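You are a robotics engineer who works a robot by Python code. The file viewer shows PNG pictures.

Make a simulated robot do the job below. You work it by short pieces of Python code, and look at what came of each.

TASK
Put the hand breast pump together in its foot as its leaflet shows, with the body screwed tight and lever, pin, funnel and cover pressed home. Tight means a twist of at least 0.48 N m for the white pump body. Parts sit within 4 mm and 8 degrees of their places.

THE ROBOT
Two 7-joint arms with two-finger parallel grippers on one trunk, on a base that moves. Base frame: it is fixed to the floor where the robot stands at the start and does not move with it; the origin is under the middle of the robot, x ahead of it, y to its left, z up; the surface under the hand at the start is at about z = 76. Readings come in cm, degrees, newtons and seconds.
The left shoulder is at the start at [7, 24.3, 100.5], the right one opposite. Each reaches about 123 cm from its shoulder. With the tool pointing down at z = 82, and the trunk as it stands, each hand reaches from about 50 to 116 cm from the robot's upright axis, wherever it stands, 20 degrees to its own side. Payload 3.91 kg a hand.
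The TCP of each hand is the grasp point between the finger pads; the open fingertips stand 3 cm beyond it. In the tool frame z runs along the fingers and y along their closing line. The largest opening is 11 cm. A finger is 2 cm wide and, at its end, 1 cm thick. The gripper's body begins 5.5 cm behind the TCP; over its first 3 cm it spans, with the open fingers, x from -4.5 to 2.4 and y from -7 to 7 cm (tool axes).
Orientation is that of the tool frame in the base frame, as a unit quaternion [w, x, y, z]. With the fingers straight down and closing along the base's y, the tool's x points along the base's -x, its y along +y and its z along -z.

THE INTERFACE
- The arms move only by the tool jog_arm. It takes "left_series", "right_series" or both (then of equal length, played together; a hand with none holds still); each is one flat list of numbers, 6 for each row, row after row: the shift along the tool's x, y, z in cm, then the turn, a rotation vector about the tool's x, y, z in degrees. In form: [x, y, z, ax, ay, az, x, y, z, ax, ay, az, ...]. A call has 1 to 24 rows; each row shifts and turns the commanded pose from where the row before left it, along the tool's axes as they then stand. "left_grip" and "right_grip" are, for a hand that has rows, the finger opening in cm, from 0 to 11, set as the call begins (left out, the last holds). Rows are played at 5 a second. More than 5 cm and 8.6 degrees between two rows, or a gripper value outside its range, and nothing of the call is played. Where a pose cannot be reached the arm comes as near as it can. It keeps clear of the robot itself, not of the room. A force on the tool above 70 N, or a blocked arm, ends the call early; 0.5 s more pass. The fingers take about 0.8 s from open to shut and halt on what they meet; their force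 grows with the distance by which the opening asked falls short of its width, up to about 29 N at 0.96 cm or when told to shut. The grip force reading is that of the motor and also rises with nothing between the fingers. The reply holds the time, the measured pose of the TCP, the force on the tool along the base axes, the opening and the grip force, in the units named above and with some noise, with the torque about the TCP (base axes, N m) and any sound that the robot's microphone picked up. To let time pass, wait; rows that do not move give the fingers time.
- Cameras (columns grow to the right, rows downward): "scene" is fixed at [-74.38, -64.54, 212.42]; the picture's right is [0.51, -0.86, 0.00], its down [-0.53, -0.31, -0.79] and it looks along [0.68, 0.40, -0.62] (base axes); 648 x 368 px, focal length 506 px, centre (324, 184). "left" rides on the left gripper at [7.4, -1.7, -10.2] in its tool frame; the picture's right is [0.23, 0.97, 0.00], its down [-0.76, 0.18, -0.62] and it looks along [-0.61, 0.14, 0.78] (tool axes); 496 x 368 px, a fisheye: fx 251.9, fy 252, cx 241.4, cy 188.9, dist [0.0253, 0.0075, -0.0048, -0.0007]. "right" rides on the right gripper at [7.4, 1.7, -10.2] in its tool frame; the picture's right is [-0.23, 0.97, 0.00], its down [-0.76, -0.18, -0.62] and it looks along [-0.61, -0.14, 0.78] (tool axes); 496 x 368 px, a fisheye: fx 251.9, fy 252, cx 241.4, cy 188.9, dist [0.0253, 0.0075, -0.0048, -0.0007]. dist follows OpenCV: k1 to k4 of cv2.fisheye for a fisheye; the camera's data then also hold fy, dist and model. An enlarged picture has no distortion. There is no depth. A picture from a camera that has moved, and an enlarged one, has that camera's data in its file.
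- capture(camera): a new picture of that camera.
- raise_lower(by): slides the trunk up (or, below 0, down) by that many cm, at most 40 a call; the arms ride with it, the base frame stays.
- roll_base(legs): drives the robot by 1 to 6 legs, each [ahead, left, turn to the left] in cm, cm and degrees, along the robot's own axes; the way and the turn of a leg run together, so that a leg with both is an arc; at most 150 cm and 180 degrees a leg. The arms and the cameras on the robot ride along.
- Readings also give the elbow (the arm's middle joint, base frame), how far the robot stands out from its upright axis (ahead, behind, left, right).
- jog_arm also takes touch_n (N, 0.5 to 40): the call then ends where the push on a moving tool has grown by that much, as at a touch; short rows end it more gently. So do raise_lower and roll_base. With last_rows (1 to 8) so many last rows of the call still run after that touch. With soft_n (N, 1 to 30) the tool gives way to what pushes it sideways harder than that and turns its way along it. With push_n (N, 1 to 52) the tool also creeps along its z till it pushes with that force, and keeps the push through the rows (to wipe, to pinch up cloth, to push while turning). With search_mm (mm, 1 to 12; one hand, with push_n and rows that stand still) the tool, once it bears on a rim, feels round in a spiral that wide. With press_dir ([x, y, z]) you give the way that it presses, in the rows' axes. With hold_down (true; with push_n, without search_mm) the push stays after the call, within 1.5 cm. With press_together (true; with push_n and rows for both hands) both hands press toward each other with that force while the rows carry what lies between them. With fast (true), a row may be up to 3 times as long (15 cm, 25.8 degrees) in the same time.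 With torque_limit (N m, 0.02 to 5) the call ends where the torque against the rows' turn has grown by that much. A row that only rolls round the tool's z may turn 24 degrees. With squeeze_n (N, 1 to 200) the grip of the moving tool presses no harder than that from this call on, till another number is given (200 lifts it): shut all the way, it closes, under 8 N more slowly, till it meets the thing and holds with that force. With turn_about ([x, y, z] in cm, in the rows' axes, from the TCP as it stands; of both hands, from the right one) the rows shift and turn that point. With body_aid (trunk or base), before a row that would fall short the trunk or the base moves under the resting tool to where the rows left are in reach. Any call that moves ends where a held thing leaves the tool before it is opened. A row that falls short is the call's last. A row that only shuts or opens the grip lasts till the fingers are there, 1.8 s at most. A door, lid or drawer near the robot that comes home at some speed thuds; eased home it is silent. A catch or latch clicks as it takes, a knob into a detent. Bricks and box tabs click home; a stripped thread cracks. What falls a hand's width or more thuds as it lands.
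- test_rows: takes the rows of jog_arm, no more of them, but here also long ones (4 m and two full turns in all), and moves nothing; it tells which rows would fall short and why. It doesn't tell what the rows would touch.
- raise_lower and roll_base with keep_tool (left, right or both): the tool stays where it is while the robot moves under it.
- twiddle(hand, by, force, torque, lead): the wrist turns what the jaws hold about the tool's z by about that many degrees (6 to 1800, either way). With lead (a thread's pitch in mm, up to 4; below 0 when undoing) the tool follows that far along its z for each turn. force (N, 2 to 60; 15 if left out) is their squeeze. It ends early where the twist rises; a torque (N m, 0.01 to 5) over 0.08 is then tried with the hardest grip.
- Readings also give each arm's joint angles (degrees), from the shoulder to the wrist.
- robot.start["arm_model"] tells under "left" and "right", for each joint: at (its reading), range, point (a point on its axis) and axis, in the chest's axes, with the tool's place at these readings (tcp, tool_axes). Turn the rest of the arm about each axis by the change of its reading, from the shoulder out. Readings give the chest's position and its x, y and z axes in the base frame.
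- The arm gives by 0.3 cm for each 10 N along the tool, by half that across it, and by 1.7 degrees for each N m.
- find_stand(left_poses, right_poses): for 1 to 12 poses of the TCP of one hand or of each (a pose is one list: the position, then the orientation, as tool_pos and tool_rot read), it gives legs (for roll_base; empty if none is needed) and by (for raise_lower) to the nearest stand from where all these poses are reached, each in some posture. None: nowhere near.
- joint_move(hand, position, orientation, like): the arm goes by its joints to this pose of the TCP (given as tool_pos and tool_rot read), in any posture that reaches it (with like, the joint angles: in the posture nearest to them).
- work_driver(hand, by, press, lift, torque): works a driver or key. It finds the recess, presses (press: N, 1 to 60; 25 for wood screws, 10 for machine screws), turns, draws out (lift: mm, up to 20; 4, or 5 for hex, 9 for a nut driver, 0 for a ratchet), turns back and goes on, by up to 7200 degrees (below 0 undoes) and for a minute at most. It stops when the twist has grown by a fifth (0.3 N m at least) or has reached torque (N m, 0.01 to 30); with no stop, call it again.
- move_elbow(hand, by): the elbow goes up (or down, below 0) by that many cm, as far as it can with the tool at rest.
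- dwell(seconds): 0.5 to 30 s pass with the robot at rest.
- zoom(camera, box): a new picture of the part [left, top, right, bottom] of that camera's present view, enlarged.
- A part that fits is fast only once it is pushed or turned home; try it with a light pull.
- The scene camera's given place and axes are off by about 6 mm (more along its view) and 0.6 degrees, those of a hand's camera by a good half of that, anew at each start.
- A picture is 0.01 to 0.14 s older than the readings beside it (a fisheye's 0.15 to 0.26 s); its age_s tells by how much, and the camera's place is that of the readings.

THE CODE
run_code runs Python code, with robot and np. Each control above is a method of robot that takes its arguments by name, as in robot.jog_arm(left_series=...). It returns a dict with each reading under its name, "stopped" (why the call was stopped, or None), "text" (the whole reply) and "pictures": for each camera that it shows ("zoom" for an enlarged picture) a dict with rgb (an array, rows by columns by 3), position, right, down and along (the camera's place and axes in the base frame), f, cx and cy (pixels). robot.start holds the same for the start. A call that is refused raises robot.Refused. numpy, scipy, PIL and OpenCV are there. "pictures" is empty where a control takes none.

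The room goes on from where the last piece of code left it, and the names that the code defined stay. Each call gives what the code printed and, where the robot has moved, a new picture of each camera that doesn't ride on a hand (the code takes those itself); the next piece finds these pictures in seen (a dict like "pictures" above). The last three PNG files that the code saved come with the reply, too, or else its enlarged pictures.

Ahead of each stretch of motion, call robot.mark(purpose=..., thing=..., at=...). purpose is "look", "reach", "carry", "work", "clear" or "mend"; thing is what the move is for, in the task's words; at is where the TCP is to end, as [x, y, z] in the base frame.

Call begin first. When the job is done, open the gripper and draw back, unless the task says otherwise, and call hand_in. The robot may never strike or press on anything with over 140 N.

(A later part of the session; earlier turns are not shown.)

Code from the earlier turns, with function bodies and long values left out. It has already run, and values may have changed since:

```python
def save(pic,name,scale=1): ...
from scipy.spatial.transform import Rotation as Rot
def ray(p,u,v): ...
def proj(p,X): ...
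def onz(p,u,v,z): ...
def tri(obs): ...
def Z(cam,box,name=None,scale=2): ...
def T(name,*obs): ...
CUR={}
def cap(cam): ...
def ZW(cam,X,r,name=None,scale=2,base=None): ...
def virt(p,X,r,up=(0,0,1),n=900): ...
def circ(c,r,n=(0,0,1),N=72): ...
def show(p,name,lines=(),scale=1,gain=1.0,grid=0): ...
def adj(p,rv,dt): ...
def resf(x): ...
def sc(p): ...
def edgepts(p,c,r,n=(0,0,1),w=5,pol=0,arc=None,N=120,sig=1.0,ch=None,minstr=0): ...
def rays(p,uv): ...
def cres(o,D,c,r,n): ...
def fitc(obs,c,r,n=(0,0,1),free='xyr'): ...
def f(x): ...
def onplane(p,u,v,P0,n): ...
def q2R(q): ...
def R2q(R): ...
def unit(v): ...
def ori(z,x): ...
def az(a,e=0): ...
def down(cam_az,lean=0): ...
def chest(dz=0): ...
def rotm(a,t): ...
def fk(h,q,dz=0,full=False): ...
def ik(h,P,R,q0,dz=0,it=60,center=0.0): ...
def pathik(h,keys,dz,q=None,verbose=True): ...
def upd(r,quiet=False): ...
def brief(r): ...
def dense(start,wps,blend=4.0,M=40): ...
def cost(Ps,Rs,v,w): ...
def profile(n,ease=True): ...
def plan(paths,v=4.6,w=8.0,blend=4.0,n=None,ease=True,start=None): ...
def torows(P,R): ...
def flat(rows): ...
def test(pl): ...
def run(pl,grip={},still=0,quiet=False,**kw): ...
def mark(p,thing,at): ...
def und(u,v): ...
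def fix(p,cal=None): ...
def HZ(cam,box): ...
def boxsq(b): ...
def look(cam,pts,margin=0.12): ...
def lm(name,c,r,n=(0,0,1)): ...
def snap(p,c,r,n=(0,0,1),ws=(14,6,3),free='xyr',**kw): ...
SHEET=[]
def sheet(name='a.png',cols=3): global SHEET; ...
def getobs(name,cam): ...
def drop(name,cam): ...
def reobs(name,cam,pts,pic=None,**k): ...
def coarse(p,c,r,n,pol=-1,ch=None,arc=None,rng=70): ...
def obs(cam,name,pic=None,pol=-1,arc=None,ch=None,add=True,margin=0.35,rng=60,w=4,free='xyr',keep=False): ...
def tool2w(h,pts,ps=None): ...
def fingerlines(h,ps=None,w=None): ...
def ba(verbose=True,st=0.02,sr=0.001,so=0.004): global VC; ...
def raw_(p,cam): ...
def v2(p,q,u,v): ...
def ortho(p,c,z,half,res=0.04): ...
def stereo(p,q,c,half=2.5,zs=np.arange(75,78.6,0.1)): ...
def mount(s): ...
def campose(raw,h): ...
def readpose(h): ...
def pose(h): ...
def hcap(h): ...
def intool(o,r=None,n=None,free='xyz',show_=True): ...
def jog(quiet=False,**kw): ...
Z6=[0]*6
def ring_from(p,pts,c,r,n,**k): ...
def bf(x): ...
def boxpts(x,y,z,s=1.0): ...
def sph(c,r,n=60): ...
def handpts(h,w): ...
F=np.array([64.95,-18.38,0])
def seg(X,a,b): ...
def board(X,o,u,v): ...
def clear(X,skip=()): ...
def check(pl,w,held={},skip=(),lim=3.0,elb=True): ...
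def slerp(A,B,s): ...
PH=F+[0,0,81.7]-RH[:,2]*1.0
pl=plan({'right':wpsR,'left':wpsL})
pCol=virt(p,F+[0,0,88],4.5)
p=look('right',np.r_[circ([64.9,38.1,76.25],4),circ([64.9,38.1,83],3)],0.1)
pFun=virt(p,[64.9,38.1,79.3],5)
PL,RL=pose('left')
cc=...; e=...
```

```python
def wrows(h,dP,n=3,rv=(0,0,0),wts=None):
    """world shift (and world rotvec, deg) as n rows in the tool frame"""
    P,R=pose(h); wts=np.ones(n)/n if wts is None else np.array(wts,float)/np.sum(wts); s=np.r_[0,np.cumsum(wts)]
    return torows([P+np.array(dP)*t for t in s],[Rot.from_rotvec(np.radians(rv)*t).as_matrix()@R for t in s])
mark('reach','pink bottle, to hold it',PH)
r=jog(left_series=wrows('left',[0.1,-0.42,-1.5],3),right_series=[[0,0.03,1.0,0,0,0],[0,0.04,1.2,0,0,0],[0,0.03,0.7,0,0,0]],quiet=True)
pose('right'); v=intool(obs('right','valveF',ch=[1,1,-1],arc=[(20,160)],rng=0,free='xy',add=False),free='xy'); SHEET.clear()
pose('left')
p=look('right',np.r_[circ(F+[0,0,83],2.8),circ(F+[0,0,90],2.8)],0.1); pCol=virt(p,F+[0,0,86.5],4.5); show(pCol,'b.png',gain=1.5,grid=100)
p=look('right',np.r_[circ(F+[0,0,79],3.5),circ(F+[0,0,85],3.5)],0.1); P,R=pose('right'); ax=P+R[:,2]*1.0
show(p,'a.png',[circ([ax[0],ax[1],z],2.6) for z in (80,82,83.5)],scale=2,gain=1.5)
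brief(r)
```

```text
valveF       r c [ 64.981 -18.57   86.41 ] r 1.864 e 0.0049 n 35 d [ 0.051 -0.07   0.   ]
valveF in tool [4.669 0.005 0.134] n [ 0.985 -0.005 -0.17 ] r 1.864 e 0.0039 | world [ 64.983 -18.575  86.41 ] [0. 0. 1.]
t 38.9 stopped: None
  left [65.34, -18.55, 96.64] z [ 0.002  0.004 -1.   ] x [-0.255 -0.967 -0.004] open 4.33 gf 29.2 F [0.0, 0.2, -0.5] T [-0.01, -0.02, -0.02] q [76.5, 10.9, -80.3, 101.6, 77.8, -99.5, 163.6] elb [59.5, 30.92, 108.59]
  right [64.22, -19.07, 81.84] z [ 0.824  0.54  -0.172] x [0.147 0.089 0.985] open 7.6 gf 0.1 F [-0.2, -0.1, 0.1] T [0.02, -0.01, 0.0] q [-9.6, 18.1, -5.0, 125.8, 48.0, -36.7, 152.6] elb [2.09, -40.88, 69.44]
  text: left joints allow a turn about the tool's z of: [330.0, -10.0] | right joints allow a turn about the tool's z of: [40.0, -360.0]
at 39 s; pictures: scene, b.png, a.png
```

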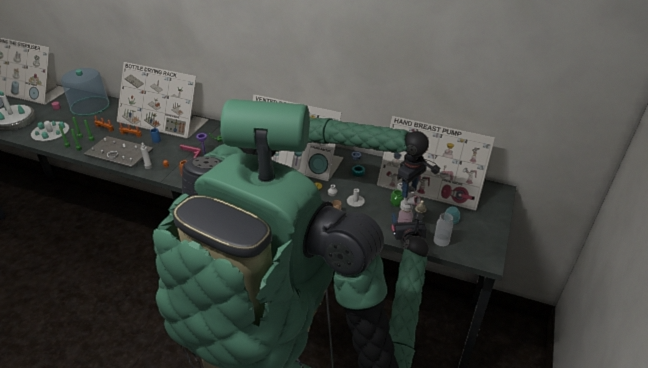

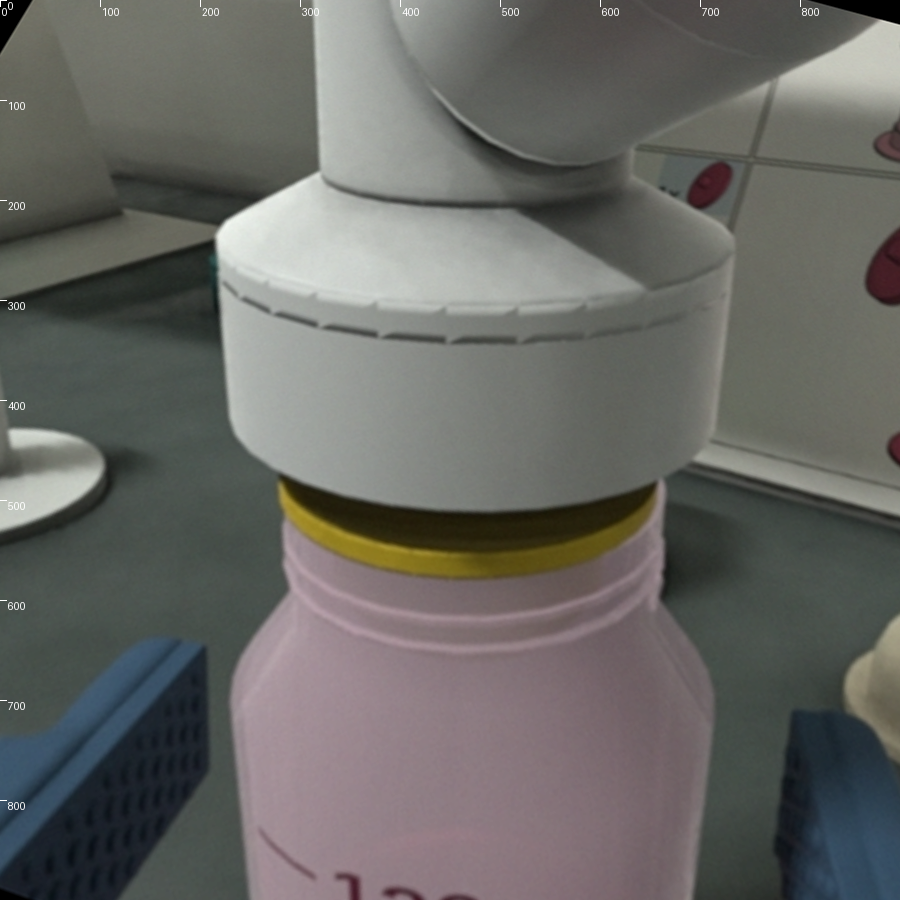

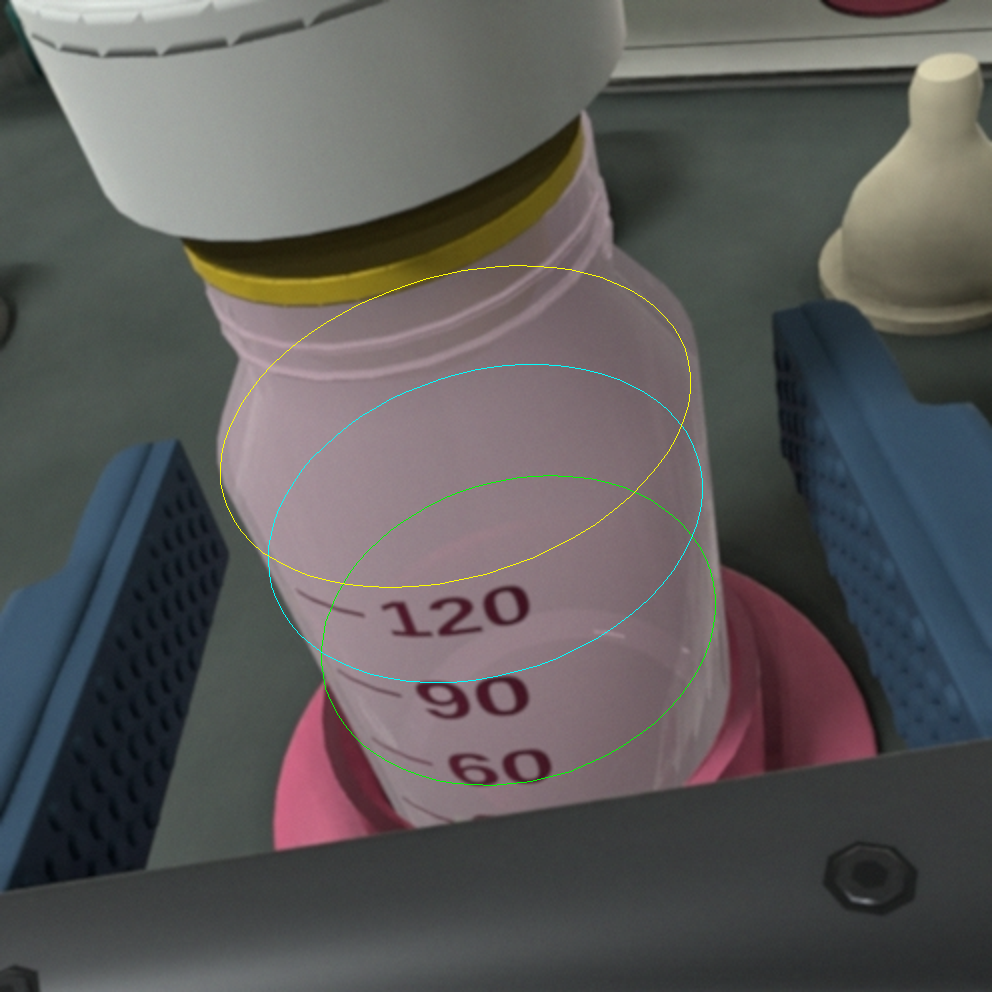

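```python
mark('work','pink bottle, held against turning',pose('right')[0])
r=jog(right_series=[[0,0.03,0,0,0,0],Z6,Z6],right_grip=3.5)
pose('right'); pose('left')
a=intool(obs('left','flange',ch=[1,0,0],arc=[(160,200),(260,330)],rng=30,add=False)); sheet()
p=look('right',np.r_[circ(F+[0,0,84],2.8),circ(F+[0,0,89],2.8)],0.1); pCol=virt(p,F+[0,0,86.5],3.5); 
PL,RL=pose('left'); print(PL,RL[:,2])
show(pCol,'b.png',gain=1.5,grid=100)
```

```text
t 40.1 stopped: None
  left [65.33, -18.54, 96.65] z [ 0.002  0.004 -1.   ] x [-0.255 -0.967 -0.004] open 4.33 gf 29.1 F [-0.9, -0.2, 0.0] T [0.0, -0.01, 0.01] q [76.5, 10.9, -80.3, 101.6, 77.8, -99.5, 163.6] elb [59.5, 30.92, 108.59]
  right [64.25, -19.11, 81.88] z [ 0.824  0.541 -0.169] x [0.144 0.089 0.986] open 4.89 gf 28.8 F [-0.7, 0.6, 1.9] T [0.05, 0.01, 0.03] q [-9.6, 18.2, -5.0, 125.8, 48.0, -36.8, 152.6] elb [2.13, -40.93, 69.21]
  text: right joints allow a turn about the tool's z of: [40.0, -360.0]
flange       l c [ 65.199 -18.519  76.506] r 4.567 e 0.0055 n 26 d [ 0.287 -0.208  0.   ]
flange in tool [ 0.11   0.111 19.981] n [-0.004 -0.001 -1.   ] r 4.563 e 0.0037 | world [ 65.2   -18.527  76.526] [0. 0. 1.]
[ 65.304 -18.519  96.507] [ 0.002  0.004 -1.   ]
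at 40 s; pictures: scene, a.png, b.png
```

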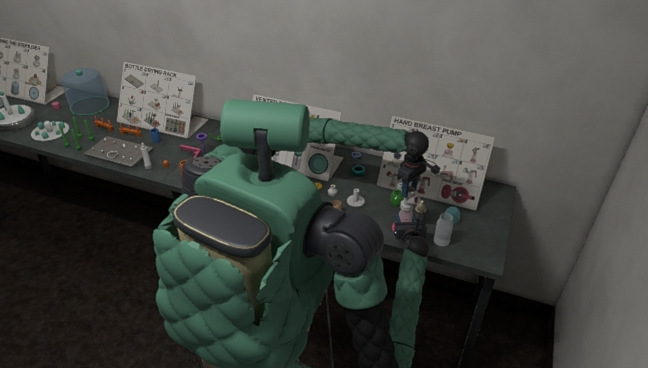

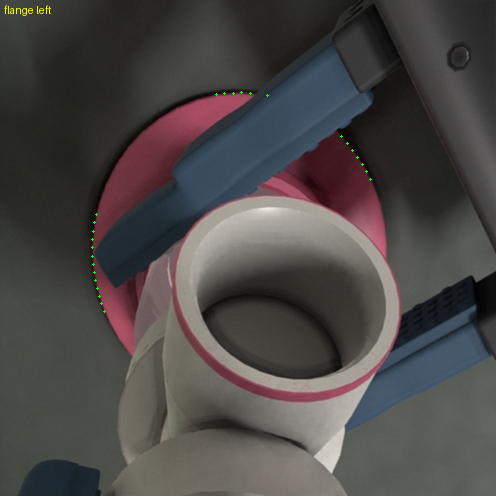

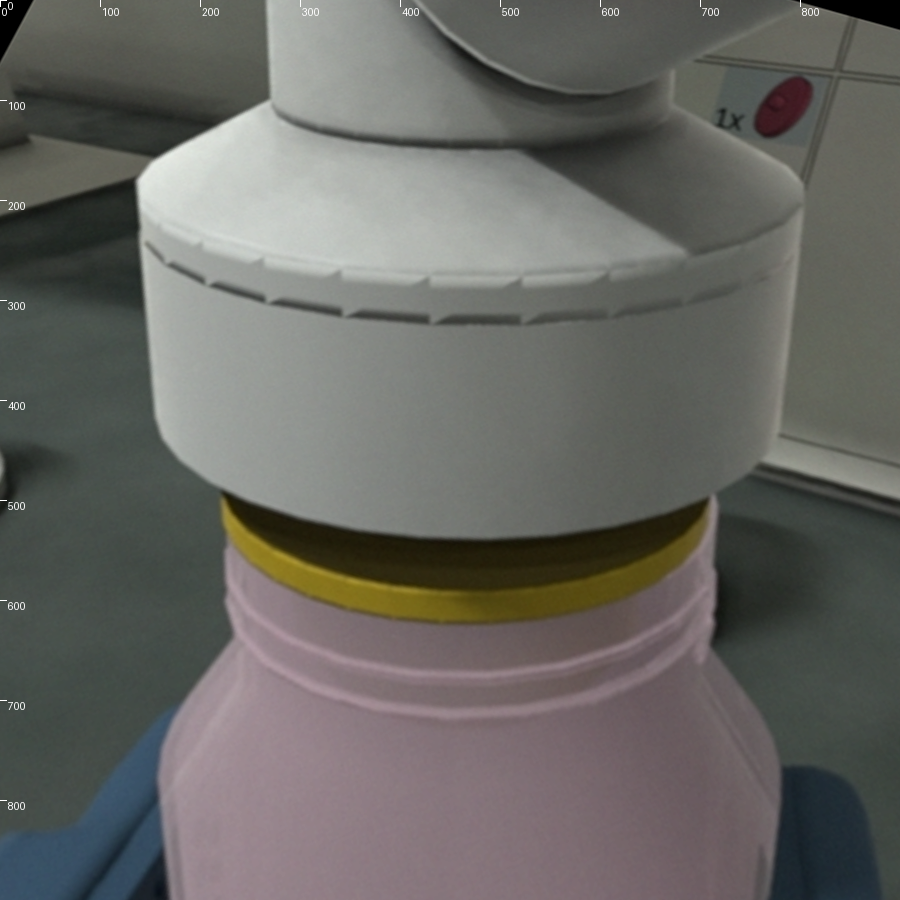

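```python
P0=pose('left')[0]
mark('carry','white pump body',P0+[0,0,-1.7])
rows=wrows('left',[-0.07,-0.10,-0.3],1)+[[0,0,0.2,0,0,0]]*10
r=jog(left_series=rows,touch_n=4)
print(pose('left')[0]-P0); pose('right')
def rview(name,zc=86.5,rad=3.5):
    p=look('right',np.r_[circ(F+[0,0,zc-rad*0.7],rad*0.8),circ(F+[0,0,zc+rad*0.7],rad*0.8)],0.1); q=virt(p,F+[0,0,zc],rad); show(q,name,gain=1.5,grid=100); return q
q=rview('b.png')
```

```text
t 41.7 stopped: stopped in row 5 (left hand): the force on the tool changed by as much as was asked; the commanded pose now lies on the row's line, as far along as the tool got
  left [65.11, -18.64, 95.94] z [ 0.002  0.004 -1.   ] x [-0.255 -0.967 -0.004] open 4.33 gf 29.4 F [0.7, 0.7, -0.5] T [0.02, -0.02, -0.02] q [76.1, 10.8, -80.5, 101.4, 77.4, -99.2, 163.5] elb [59.34, 30.72, 108.4]
  right [64.26, -19.11, 81.88] z [ 0.824  0.54  -0.17 ] x [0.145 0.089 0.985] open 4.89 gf 28.8 F [-0.4, 0.8, 2.5] T [0.03, 0.03, -0.01] q [-9.6, 18.2, -5.0, 125.8, 48.0, -36.8, 152.6] elb [2.13, -40.93, 69.21]
  text: left joints allow a turn about the tool's z of: [330.0, -10.0] | stopped in row 5 (left hand): the force on the tool changed by as much as was asked; the commanded pose now lies on the row's line, as far along as the tool got
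[ 0.012 -0.238 -0.589]
at 42 s; pictures: scene, b.png
```

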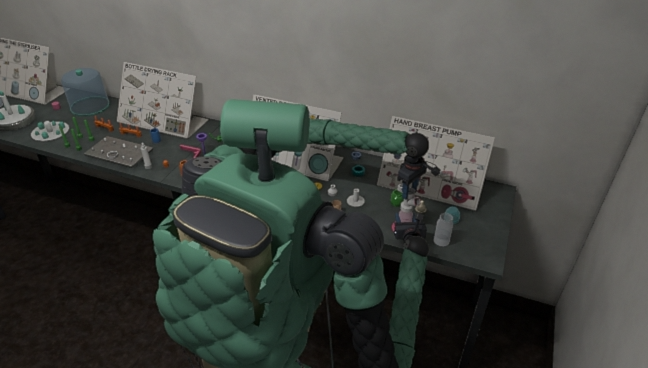

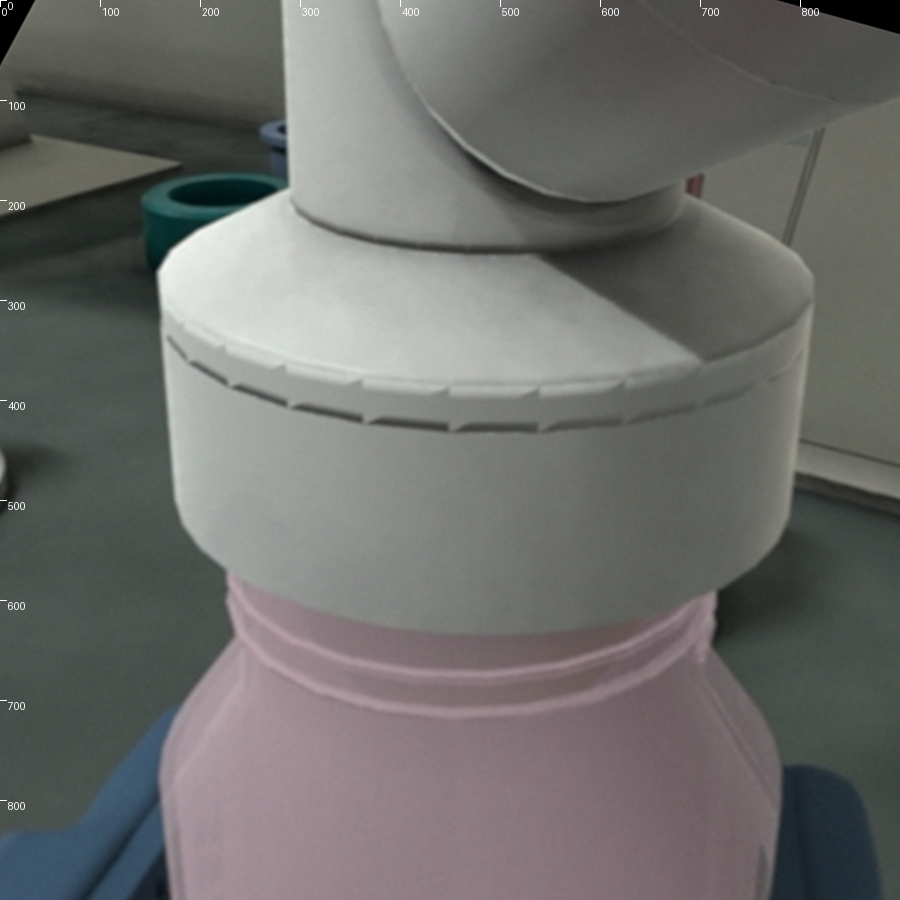

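```python
PL,RL=pose('left')
p=look('left',tool2w('left',np.r_[circ([0,0,7.5],2.5),circ([0,0,9.5],2.5)]),0.1)
show(p,'a.png',[tool2w('left',circ([-0.04,-0.04,z],2.35)) for z in (7.85,9.55)],scale=2,gain=1.8,grid=100)
# right view fits
def fitR(pts,r,c0,free='xyz'): 
    c,r,n,e=fitc([(q,np.array(pts,float))],c0,r,free=free); uv,c,r,n,e=snap(q,c,r,ws=(5,3),free=free,arc=[(15,165)],pol=0,ch=[1,-1,0]); return c,e,len(uv)
col=[(178,505),(228,569),(320,612),(485,633),(640,617),(716,590),(785,528)]
for r_ in (2.33,2.35,2.37): print('collar',r_,fitc([(q,np.array(col,float))],[65,-18.5,86.4],r_,free='xyz'))
thr=[(228,600),(280,648),(370,672),(470,678),(570,669),(660,636),(712,590)]
for r_ in (1.90,1.93): print('thread',r_,fitc([(q,np.array(thr,float))],[65,-18.5,85.6],r_,free='xyz'))
print('valve',fitc([(pCol,np.array([(221,497),(260,545),(350,580),(466,590),(580,579),(670,545),(711,497)],float))],[65,-18.5,86.4],1.864,free='xyz'))
print(pose('right')[0],q['position'],q['along'])
```

```text
collar 2.33 (array([ 65.027, -18.661,  86.375]), np.float64(2.33), array([0., 0., 1.]), np.float64(0.003557969438270672))
collar 2.35 (array([ 65.091, -18.603,  86.333]), np.float64(2.35), array([0., 0., 1.]), np.float64(0.0035881158174987373))
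collar 2.37 (array([ 65.156, -18.546,  86.292]), np.float64(2.37), array([0., 0., 1.]), np.float64(0.003618253265432974))
thread 1.9 (array([ 64.577, -18.875,  86.062]), np.float64(1.9), array([0., 0., 1.]), np.float64(0.007842732735660808))
thread 1.93 (array([ 64.688, -18.773,  85.981]), np.float64(1.93), array([0., 0., 1.]), np.float64(0.008016681286133538))
valve (array([ 64.846, -18.631,  86.471]), np.float64(1.864), array([0., 0., 1.]), np.float64(0.005998093840327856))
[ 64.226 -19.081  81.872] [ 57.511 -25.342  91.234] [ 0.662  0.62  -0.421]
at 42 s; pictures: a.png
```

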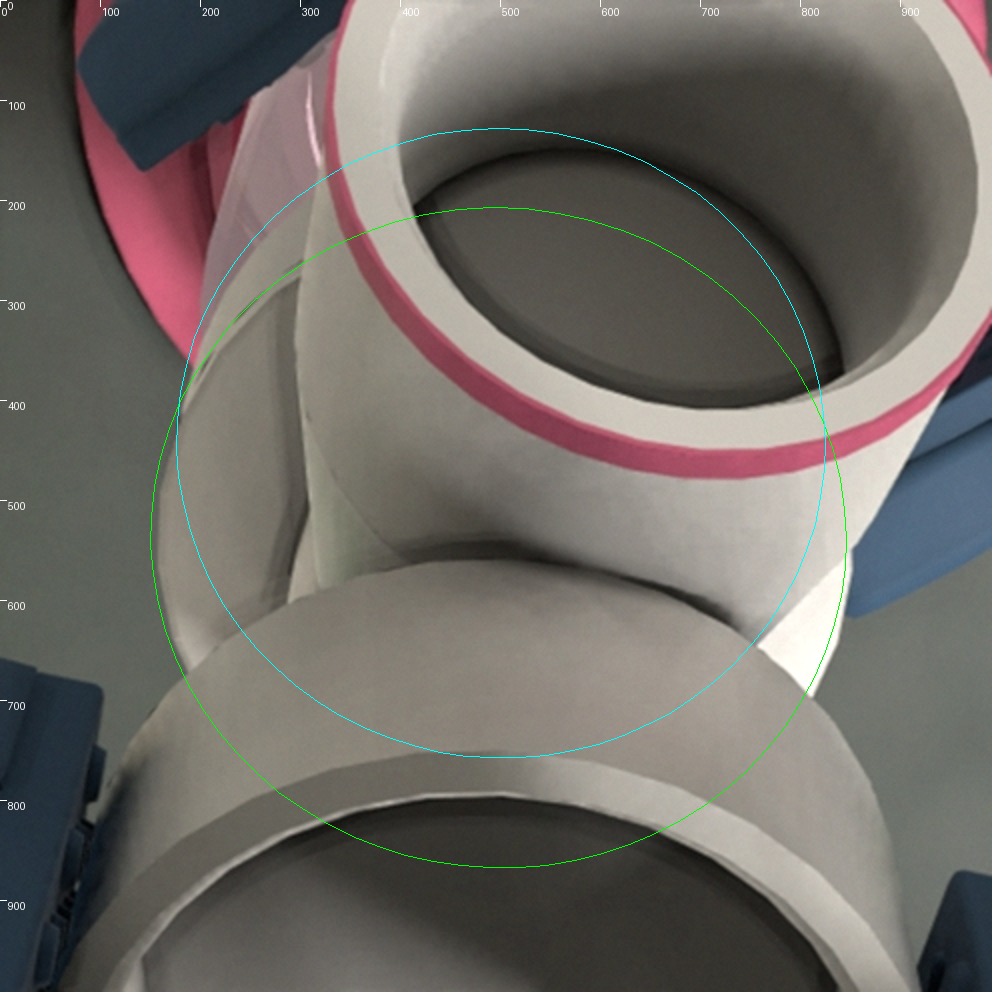

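```python
P0=pose('left')[0]
rows=wrows('left',[-0.11,0.08,0.0],1)+[[0,0,0.2,0,0,0]]*8
r=jog(left_series=rows,touch_n=4)
print(pose('left')[0]-P0); pose('right')
q=rview('b.png')
```

```text
t 43.4 stopped: stopped in row 6 (left hand): the force on the tool changed by as much as was asked; the commanded pose now lies on the row's line, as far along as the tool got
  left [64.98, -18.55, 95.3] z [ 0.003 -0.    -1.   ] x [-0.255 -0.967 -0.   ] open 4.33 gf 28.5 F [-0.4, -1.1, -1.6] T [-0.1, -0.12, 0.01] q [75.6, 11.0, -80.7, 101.6, 76.8, -98.8, 163.5] elb [59.03, 31.04, 107.81]
  right [64.25, -19.09, 81.88] z [ 0.824  0.539 -0.172] x [0.147 0.091 0.985] open 4.89 gf 29.1 F [-1.2, 1.1, 2.0] T [-0.04, -0.04, 0.02] q [-9.6, 18.2, -5.0, 125.8, 47.9, -36.8, 152.6] elb [2.13, -40.93, 69.21]
  text: left joints allow a turn about the tool's z of: [330.0, -10.0] | stopped in row 6 (left hand): the force on the tool changed by as much as was asked; the commanded pose now lies on the row's line, as far along as the tool got
[-0.332 -0.037 -0.665]
at 43 s; pictures: scene, b.png
```

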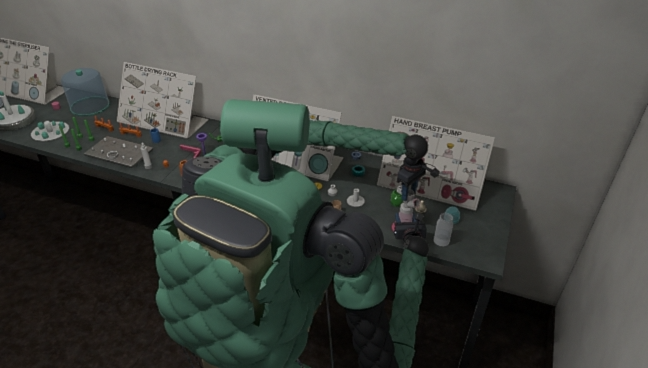

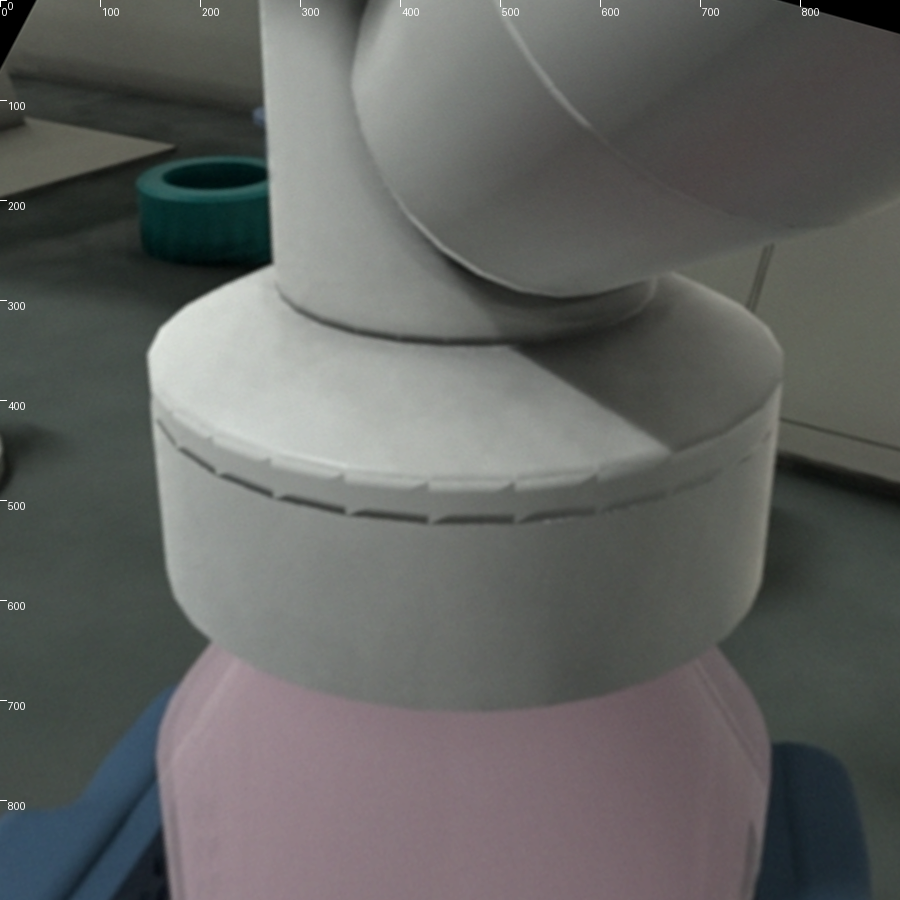

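```python
def camaz(h): R=pose(h)[1]; return np.degrees(np.arctan2(R[1,0],R[0,0]))
P0=pose('left')[0]; print(camaz('left'))
mark('work','white pump body, screwed on',P0+[0,0,-0.3])
rows=[[0,0,0,0,0,a] for a in [6]+[12]*17+[6]]
r=jog(left_series=rows,push_n=5,torque_limit=0.25)
print(pose('left')[0]-P0,camaz('left')); pose('right')
q=rview('b.png',85,5)
```

```text
-104.93404243554477
t 47.7 stopped: None
  left [65.03, -18.58, 95.18] z [-0.003  0.008 -1.   ] x [0.774 0.633 0.003] open 4.33 gf 29.5 F [1.3, 3.8, 3.5] T [0.1, -0.15, 0.05] q [82.5, 11.5, -88.4, 101.3, 82.5, -91.9, -51.2] elb [60.23, 31.46, 113.66]
  right [64.24, -19.14, 81.86] z [ 0.825  0.539 -0.169] x [0.147 0.085 0.986] open 4.89 gf 29.3 F [-1.2, -3.0, 2.8] T [0.23, 0.03, -0.05] q [-9.7, 18.1, -4.9, 125.7, 48.3, -36.6, 152.6] elb [1.96, -40.77, 69.47]
  text: left joints allow a turn about the tool's z of: [120.0, -230.0]
[ 0.088  0.181 -0.349] 39.169252289784964
at 48 s; pictures: scene, b.png
```

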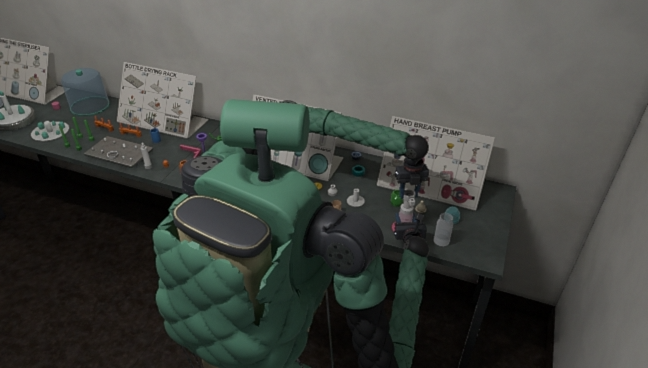

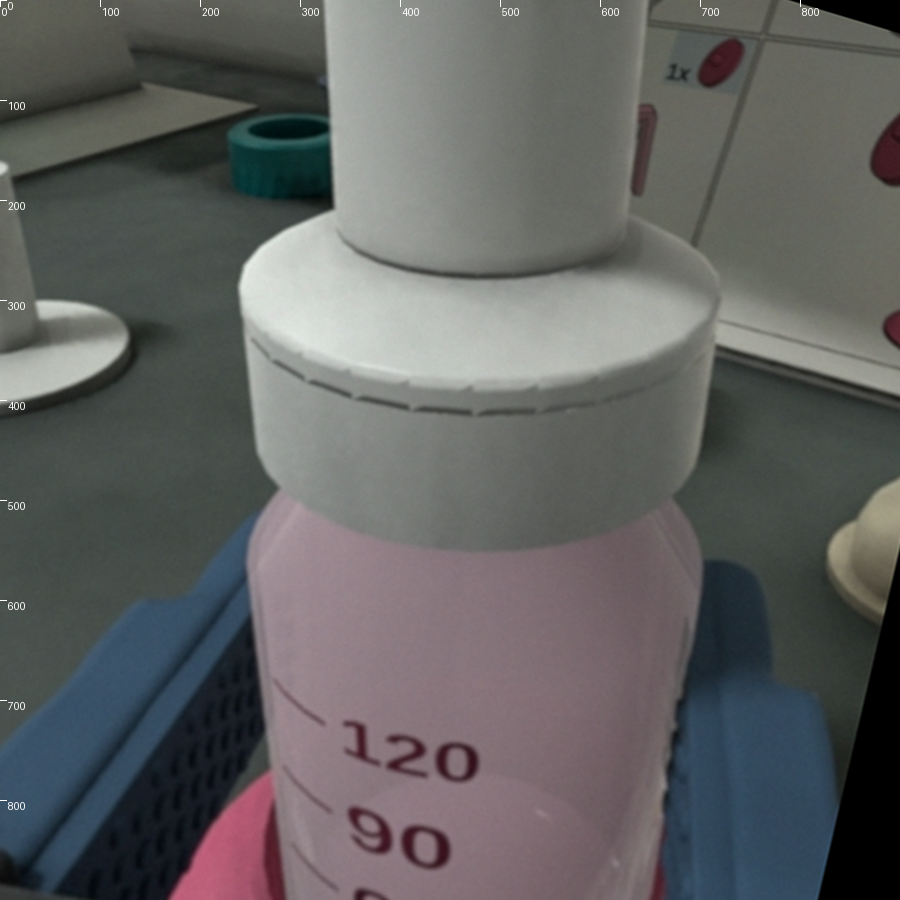

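```python
P0=pose('left')[0]
rows=wrows('left',[0.02,0.07,0],1,rv=(0,0,-5))+[[0,0,0,0,0,6]]*18
r=jog(left_series=rows,push_n=5,torque_limit=0.25)
print(pose('left')[0]-P0,camaz('left')); pose('right')
q=rview('b.png',85,5)
```

```text
t 51.9 stopped: None
  left [64.96, -18.55, 95.07] z [ 0.007  0.002 -1.   ] x [ 0.287 -0.958 -0.   ] open 4.33 gf 29.3 F [1.8, -0.5, 4.9] T [0.08, -0.09, 0.05] q [84.6, 11.6, -90.7, 101.6, 83.7, -89.2, -163.3] elb [60.67, 31.52, 115.26]
  right [64.2, -19.15, 81.89] z [ 0.824  0.539 -0.173] x [0.146 0.093 0.985] open 4.91 gf 29.2 F [-2.6, 0.3, 1.8] T [-0.16, -0.02, -0.03] q [-9.6, 18.1, -5.0, 125.8, 47.7, -36.9, 152.6] elb [2.22, -40.84, 69.12]
  text: left joints allow a turn about the tool's z of: [0.0, -340.0]
[ 0.036 -0.036  0.014] -73.38677166909315
at 52 s; pictures: scene, b.png
```

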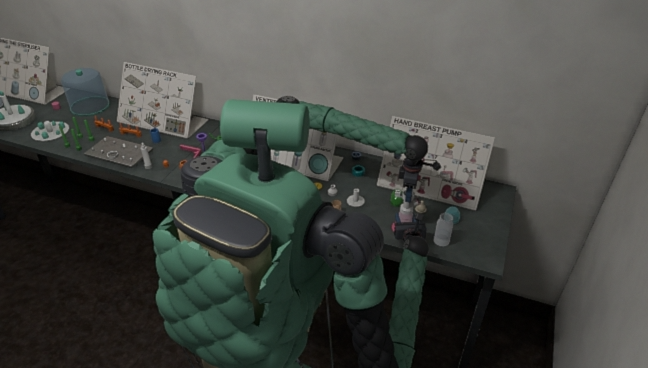

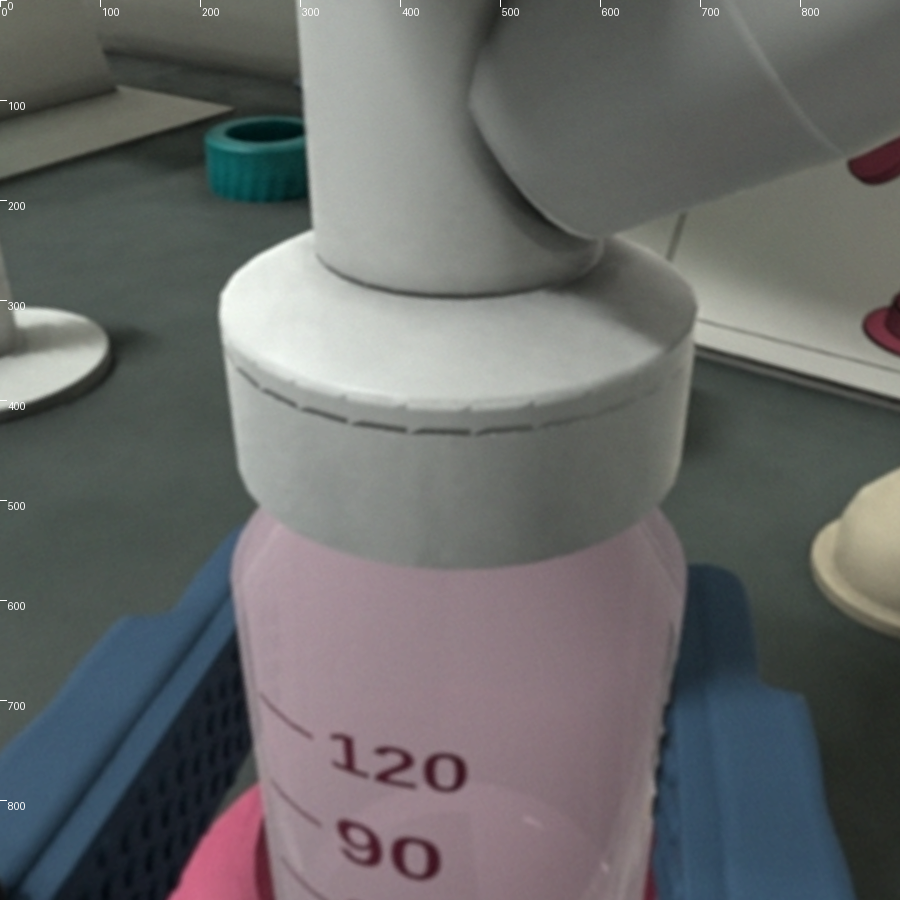

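```python
mark('work','white pump body, new grip to turn on',pose('left')[0])
r=jog(left_series=[Z6],left_grip=11,quiet=True)
print(r['left_opening'],r['left_wrist_force'])
if r['left_opening']>10.5:
    r=jog(left_series=[[0,0,0,0,0,-a] for a in [12,22,23,23,23,23,23,21,10]],touch_n=8)
pose('left'); pose('right')
lm('cupP',[65,-18.5,93.9],2.187); c=intool(obs('left','cupP',add=False,rng=30),free='xyzn'); sheet(); save(CUR['left'],'b.png',2)
```

```text
10.98 [1.2, 0.3, -0.3]
t 55.6 stopped: None
  left [64.97, -18.45, 94.66] z [-0.002  0.004 -1.   ] x [-0.28   0.96   0.004] open 10.98 gf 0.1 F [0.2, 0.4, 0.0] T [0.02, -0.01, 0.01] q [77.0, 11.2, -83.0, 101.3, 78.0, -96.9, 14.9] elb [59.37, 30.99, 109.14]
  right [64.25, -19.16, 81.89] z [ 0.825  0.539 -0.171] x [0.145 0.09  0.985] open 4.91 gf 29.4 F [-0.2, 1.4, 3.4] T [-0.01, 0.04, 0.02] q [-9.6, 18.2, -5.0, 125.6, 48.1, -36.6, 152.4] elb [1.9, -40.74, 69.44]
  text: left joints allow a turn about the tool's z of: [180.0, -160.0]
cupP         l c [ 64.971 -18.338  93.9  ] r 2.168 e 0.0030 n 115 d [-0.029  0.162  0.   ]
cupP in tool [ 0.165 -0.043  0.703] n [ 0.004 -0.004 -1.   ] r 2.187 e 0.0019 | world [ 64.999 -18.394  93.813] [-0.002 -0.003  1.   ]
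at 56 s; pictures: scene, a.png, b.png
```

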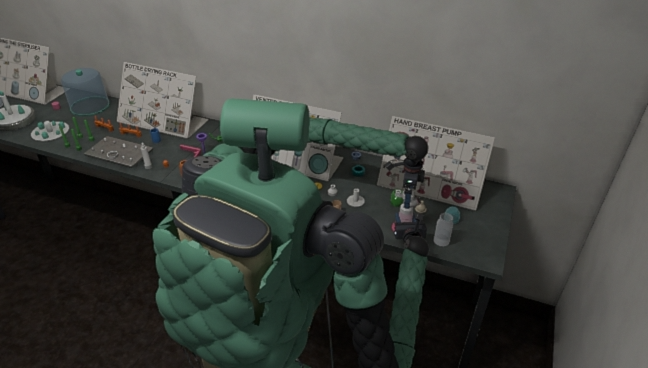

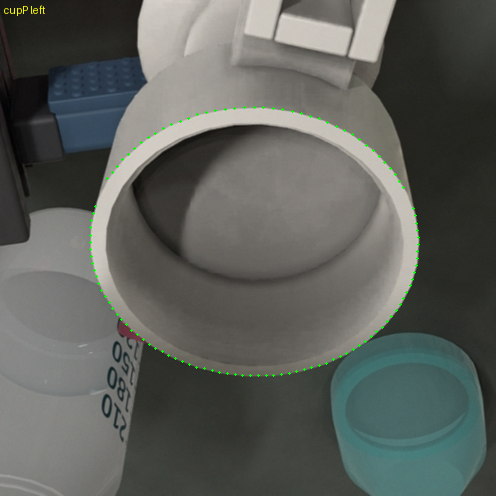

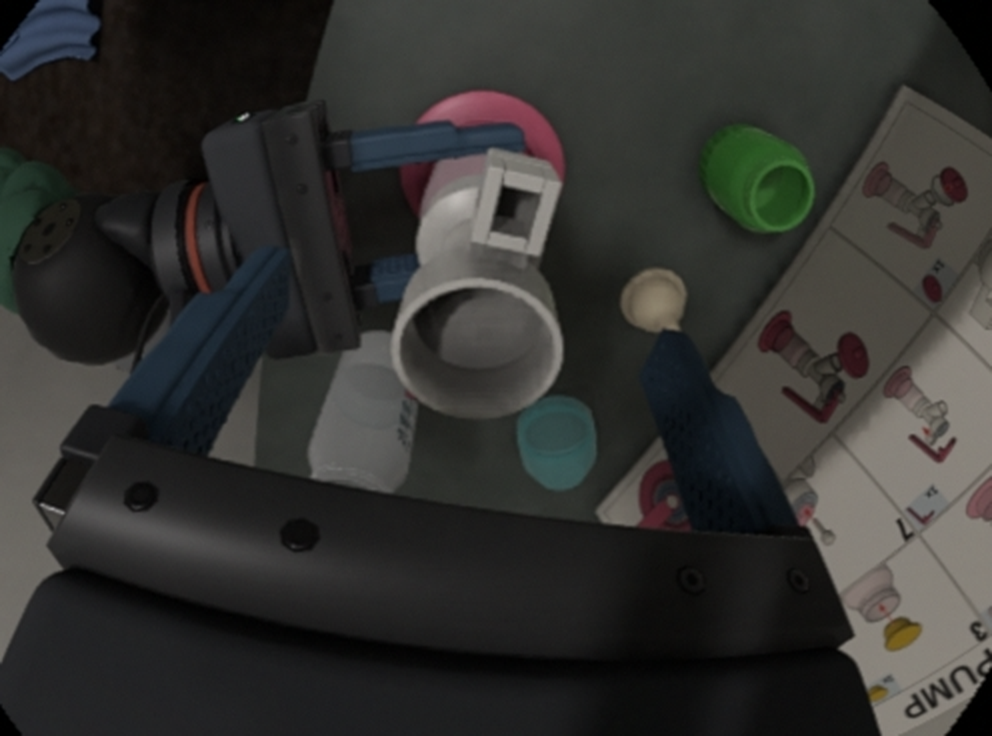

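```python
r=jog(left_series=[[0.14,-0.04,0,0,0,0],Z6,Z6,Z6,Z6],left_grip=2.5,quiet=True); print(r['left_opening'],r['left_gripper_force'],r['left_wrist_force'],r['left_wrist_torque'])
P0=pose('left')[0]; print(camaz('left'))
mark('work','white pump body, screwed tight',P0)
rows=[[0,0,0,0,0,5]]*24
r=jog(left_series=rows,push_n=5,torque_limit=0.25)
print(pose('left')[0]-P0,camaz('left')); pose('right')
q=rview('b.png',85,5)
```

```text
4.29 28.7 [-1.3, 0.5, 0.4] [-0.04, -0.01, -0.02]
106.27297471677103
t 61.9 stopped: None
  left [64.87, -18.35, 94.57] z [ 0.009  0.005 -1.   ] x [ 0.973 -0.232  0.007] open 4.29 gf 29.0 F [2.1, -2.8, 4.7] T [0.1, -0.15, 0.03] q [81.4, 11.7, -87.9, 101.7, 81.0, -92.1, -103.9] elb [60.04, 31.37, 113.11]
  right [64.19, -19.13, 81.9] z [ 0.826  0.536 -0.176] x [0.146 0.099 0.984] open 4.91 gf 28.6 F [-1.7, 1.6, 2.8] T [-0.34, 0.0, -0.01] q [-9.6, 18.2, -5.1, 125.7, 47.6, -36.8, 152.4] elb [1.9, -40.74, 69.44]
  text: left joints allow a turn about the tool's z of: [60.0, -280.0]
[ 0.051  0.019 -0.159] -13.52905370011779
at 62 s; pictures: scene, b.png
```

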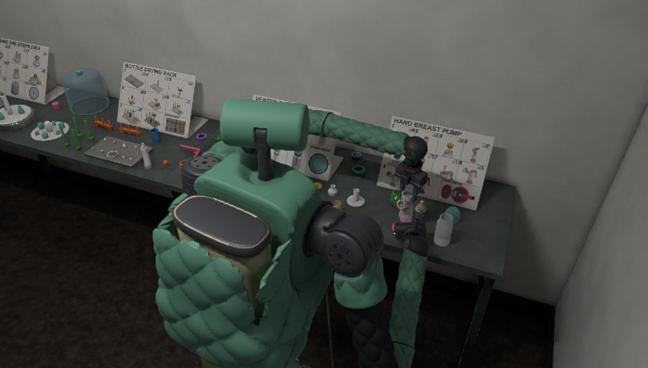

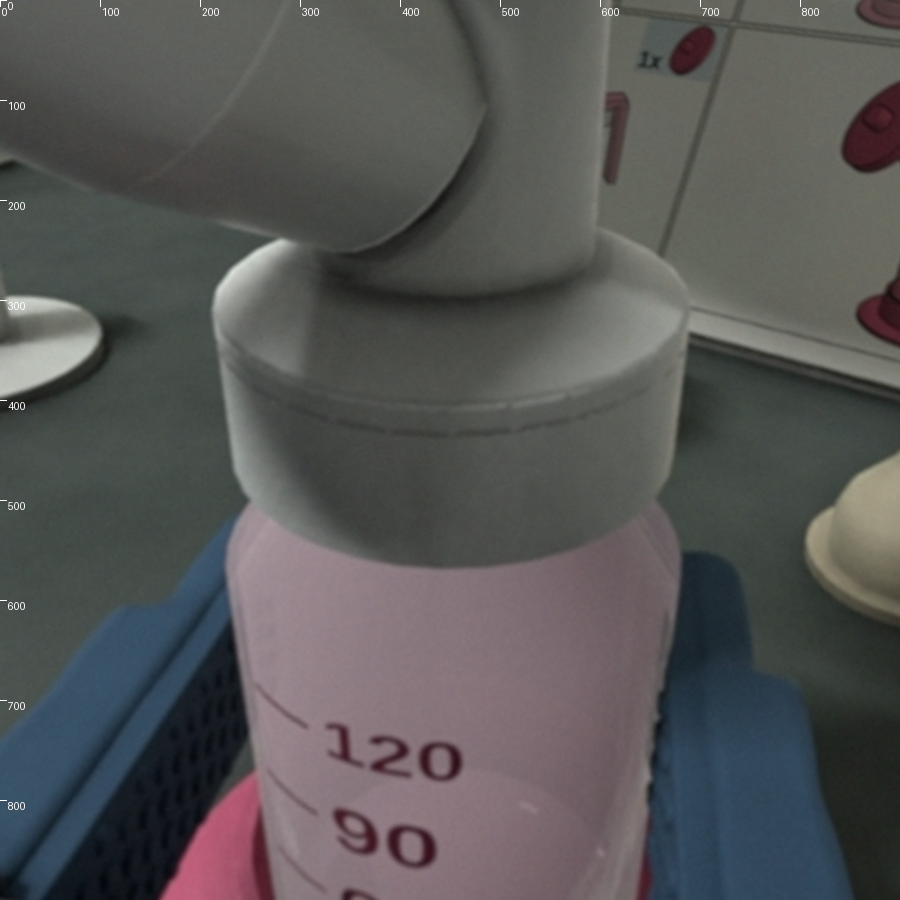

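```python
P0=pose('left')[0]
rows=wrows('left',[0.05,-0.07,0],1,rv=(0,0,-5))+[[0,0,0,0,0,5]]*11
r=jog(left_series=rows,push_n=5,torque_limit=0.25)
print(pose('left')[0]-P0,camaz('left')); pose('right')
q=rview('b.png',85,5)
```

```text
t 64.7 stopped: None
  left [65.0, -18.74, 94.62] z [ 0.011  0.002 -1.   ] x [ 0.282 -0.96   0.002] open 4.29 gf 29.1 F [1.3, -0.9, 4.2] T [0.07, -0.23, 0.07] q [83.0, 11.7, -89.7, 101.7, 82.0, -90.3, -163.6] elb [60.49, 31.89, 114.17]
  right [64.2, -19.14, 81.9] z [ 0.827  0.535 -0.175] x [0.147 0.095 0.985] open 4.91 gf 28.8 F [-2.0, 0.9, 0.9] T [-0.17, 0.08, -0.04] q [-9.6, 18.1, -5.0, 125.7, 47.6, -36.9, 152.5] elb [1.9, -40.74, 69.44]
  text: left joints allow a turn about the tool's z of: [0.0, -340.0]
[-0.119 -0.003  0.083] -73.57481989712274
at 65 s; pictures: scene, b.png
```

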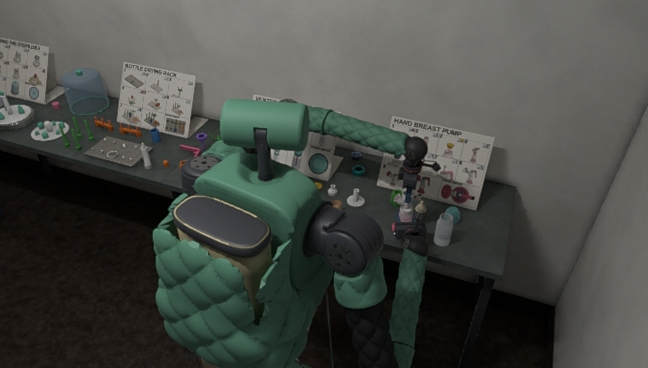

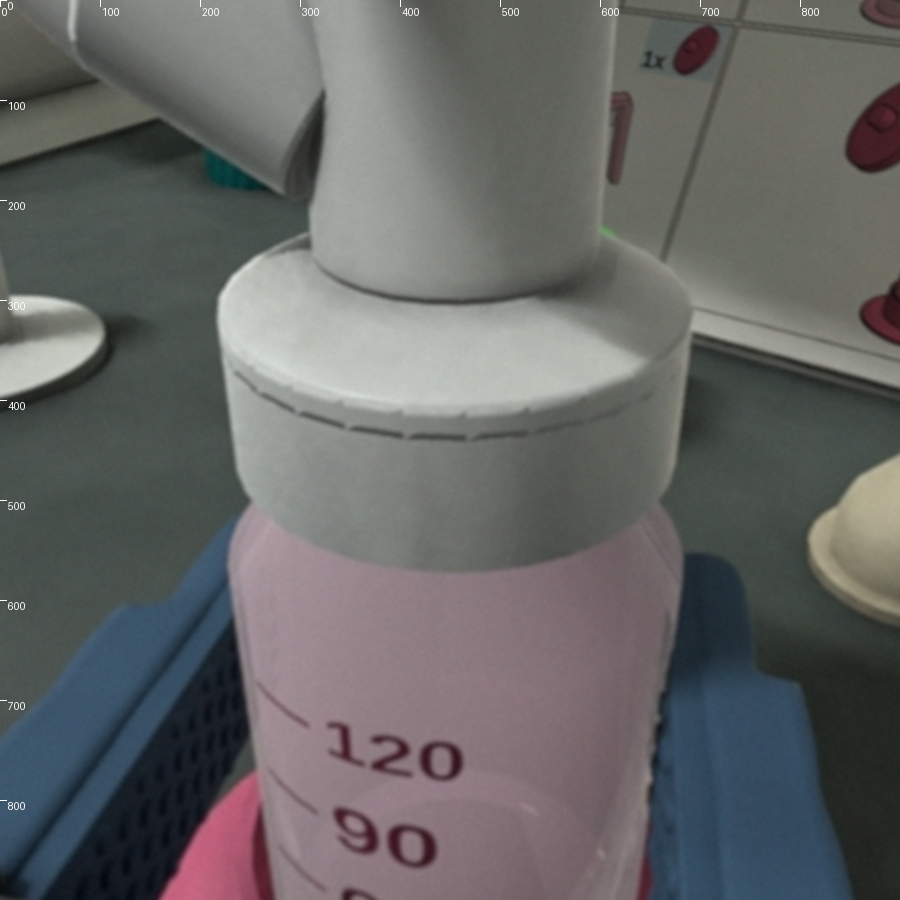

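```python
mark('work','white pump body, new grip to turn on',pose('left')[0])
r=jog(left_series=[Z6],left_grip=11,quiet=True)
print(r['left_opening'],r['left_wrist_force'])
assert r['left_opening']>10.5
r=jog(left_series=[[0,0,0,0,0,-a] for a in [12,22,23,23,23,23,23,21,10]],touch_n=8)
pose('left'); pose('right')
lm('cupP',[65,-18.45,93.65],2.187); c=intool(obs('left','cupP',add=False,rng=30),free='xyzn'); sheet()
```

```text
11.0 [0.2, -0.1, 0.0]
t 68.5 stopped: None
  left [64.94, -18.55, 94.42] z [-0.003 -0.    -1.   ] x [-0.283  0.959  0.   ] open 11.0 gf 0.2 F [0.1, -0.1, -0.4] T [0.0, -0.01, -0.01] q [73.4, 10.8, -79.6, 101.4, 75.1, -99.9, 14.0] elb [58.64, 30.96, 106.29]
  right [64.24, -19.15, 81.91] z [ 0.824  0.539 -0.172] x [0.147 0.091 0.985] open 4.91 gf 29.5 F [0.2, 0.1, 1.3] T [0.0, -0.01, 0.0] q [-9.7, 18.2, -5.1, 125.6, 48.1, -36.5, 152.3] elb [1.82, -40.77, 69.56]
  text: left joints allow a turn about the tool's z of: [180.0, -160.0]
cupP         l c [ 65.133 -18.598  93.65 ] r 2.206 e 0.0036 n 113 d [ 0.133 -0.148  0.   ]
cupP in tool [ 0.134 -0.058  0.498] n [ 0.001 -0.011 -1.   ] r 2.187 e 0.0018 | world [ 65.102 -18.544  93.734] [-0.007 -0.003  1.   ]
at 68 s; pictures: scene, a.png
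```

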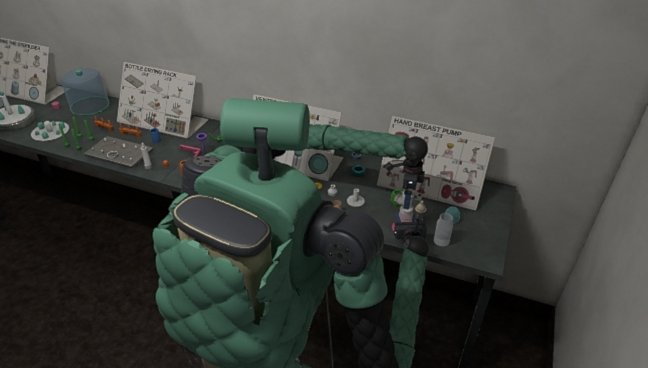

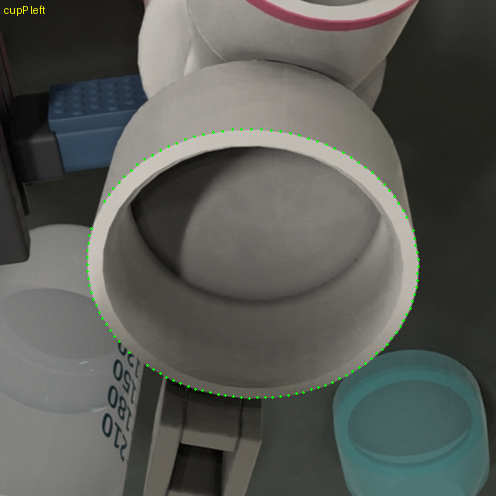

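```python
r=jog(left_series=[[0.12,-0.05,-0.3,0,0,0],Z6,Z6,Z6,Z6],left_grip=2.5,quiet=True); print(r['left_opening'],r['left_gripper_force'],r['left_wrist_force'],r['left_wrist_torque'])
P0=pose('left')[0]; print(camaz('left'))
mark('work','white pump body, screwed tight',P0)
rows=[[0,0,0,0,0,5]]*24
r=jog(left_series=rows,push_n=5,torque_limit=0.25)
print(pose('left')[0]-P0,camaz('left')); pose('right')
q=rview('b.png',85,5)
```

```text
4.32 28.5 [-0.5, 0.3, 1.6] [0.05, 0.05, -0.03]
106.20225270944061
t 74.7 stopped: None
  left [64.98, -18.49, 94.65] z [ 0.007  0.009 -1.   ] x [ 0.973 -0.232  0.005] open 4.27 gf 29.4 F [3.4, -0.5, 5.3] T [0.19, -0.21, 0.06] q [79.9, 11.5, -86.4, 101.5, 79.8, -93.9, -104.1] elb [59.8, 31.46, 111.79]
  right [64.17, -19.13, 81.91] z [ 0.824  0.538 -0.176] x [0.145 0.099 0.984] open 4.91 gf 29.3 F [-2.4, 1.5, 0.6] T [-0.34, -0.08, -0.02] q [-9.7, 18.2, -5.1, 125.7, 47.7, -36.7, 152.3] elb [1.82, -40.77, 69.56]
  text: left joints allow a turn about the tool's z of: [60.0, -280.0]
[ 0.078 -0.097 -0.056] -13.537807548270502
at 75 s; pictures: scene, b.png
```

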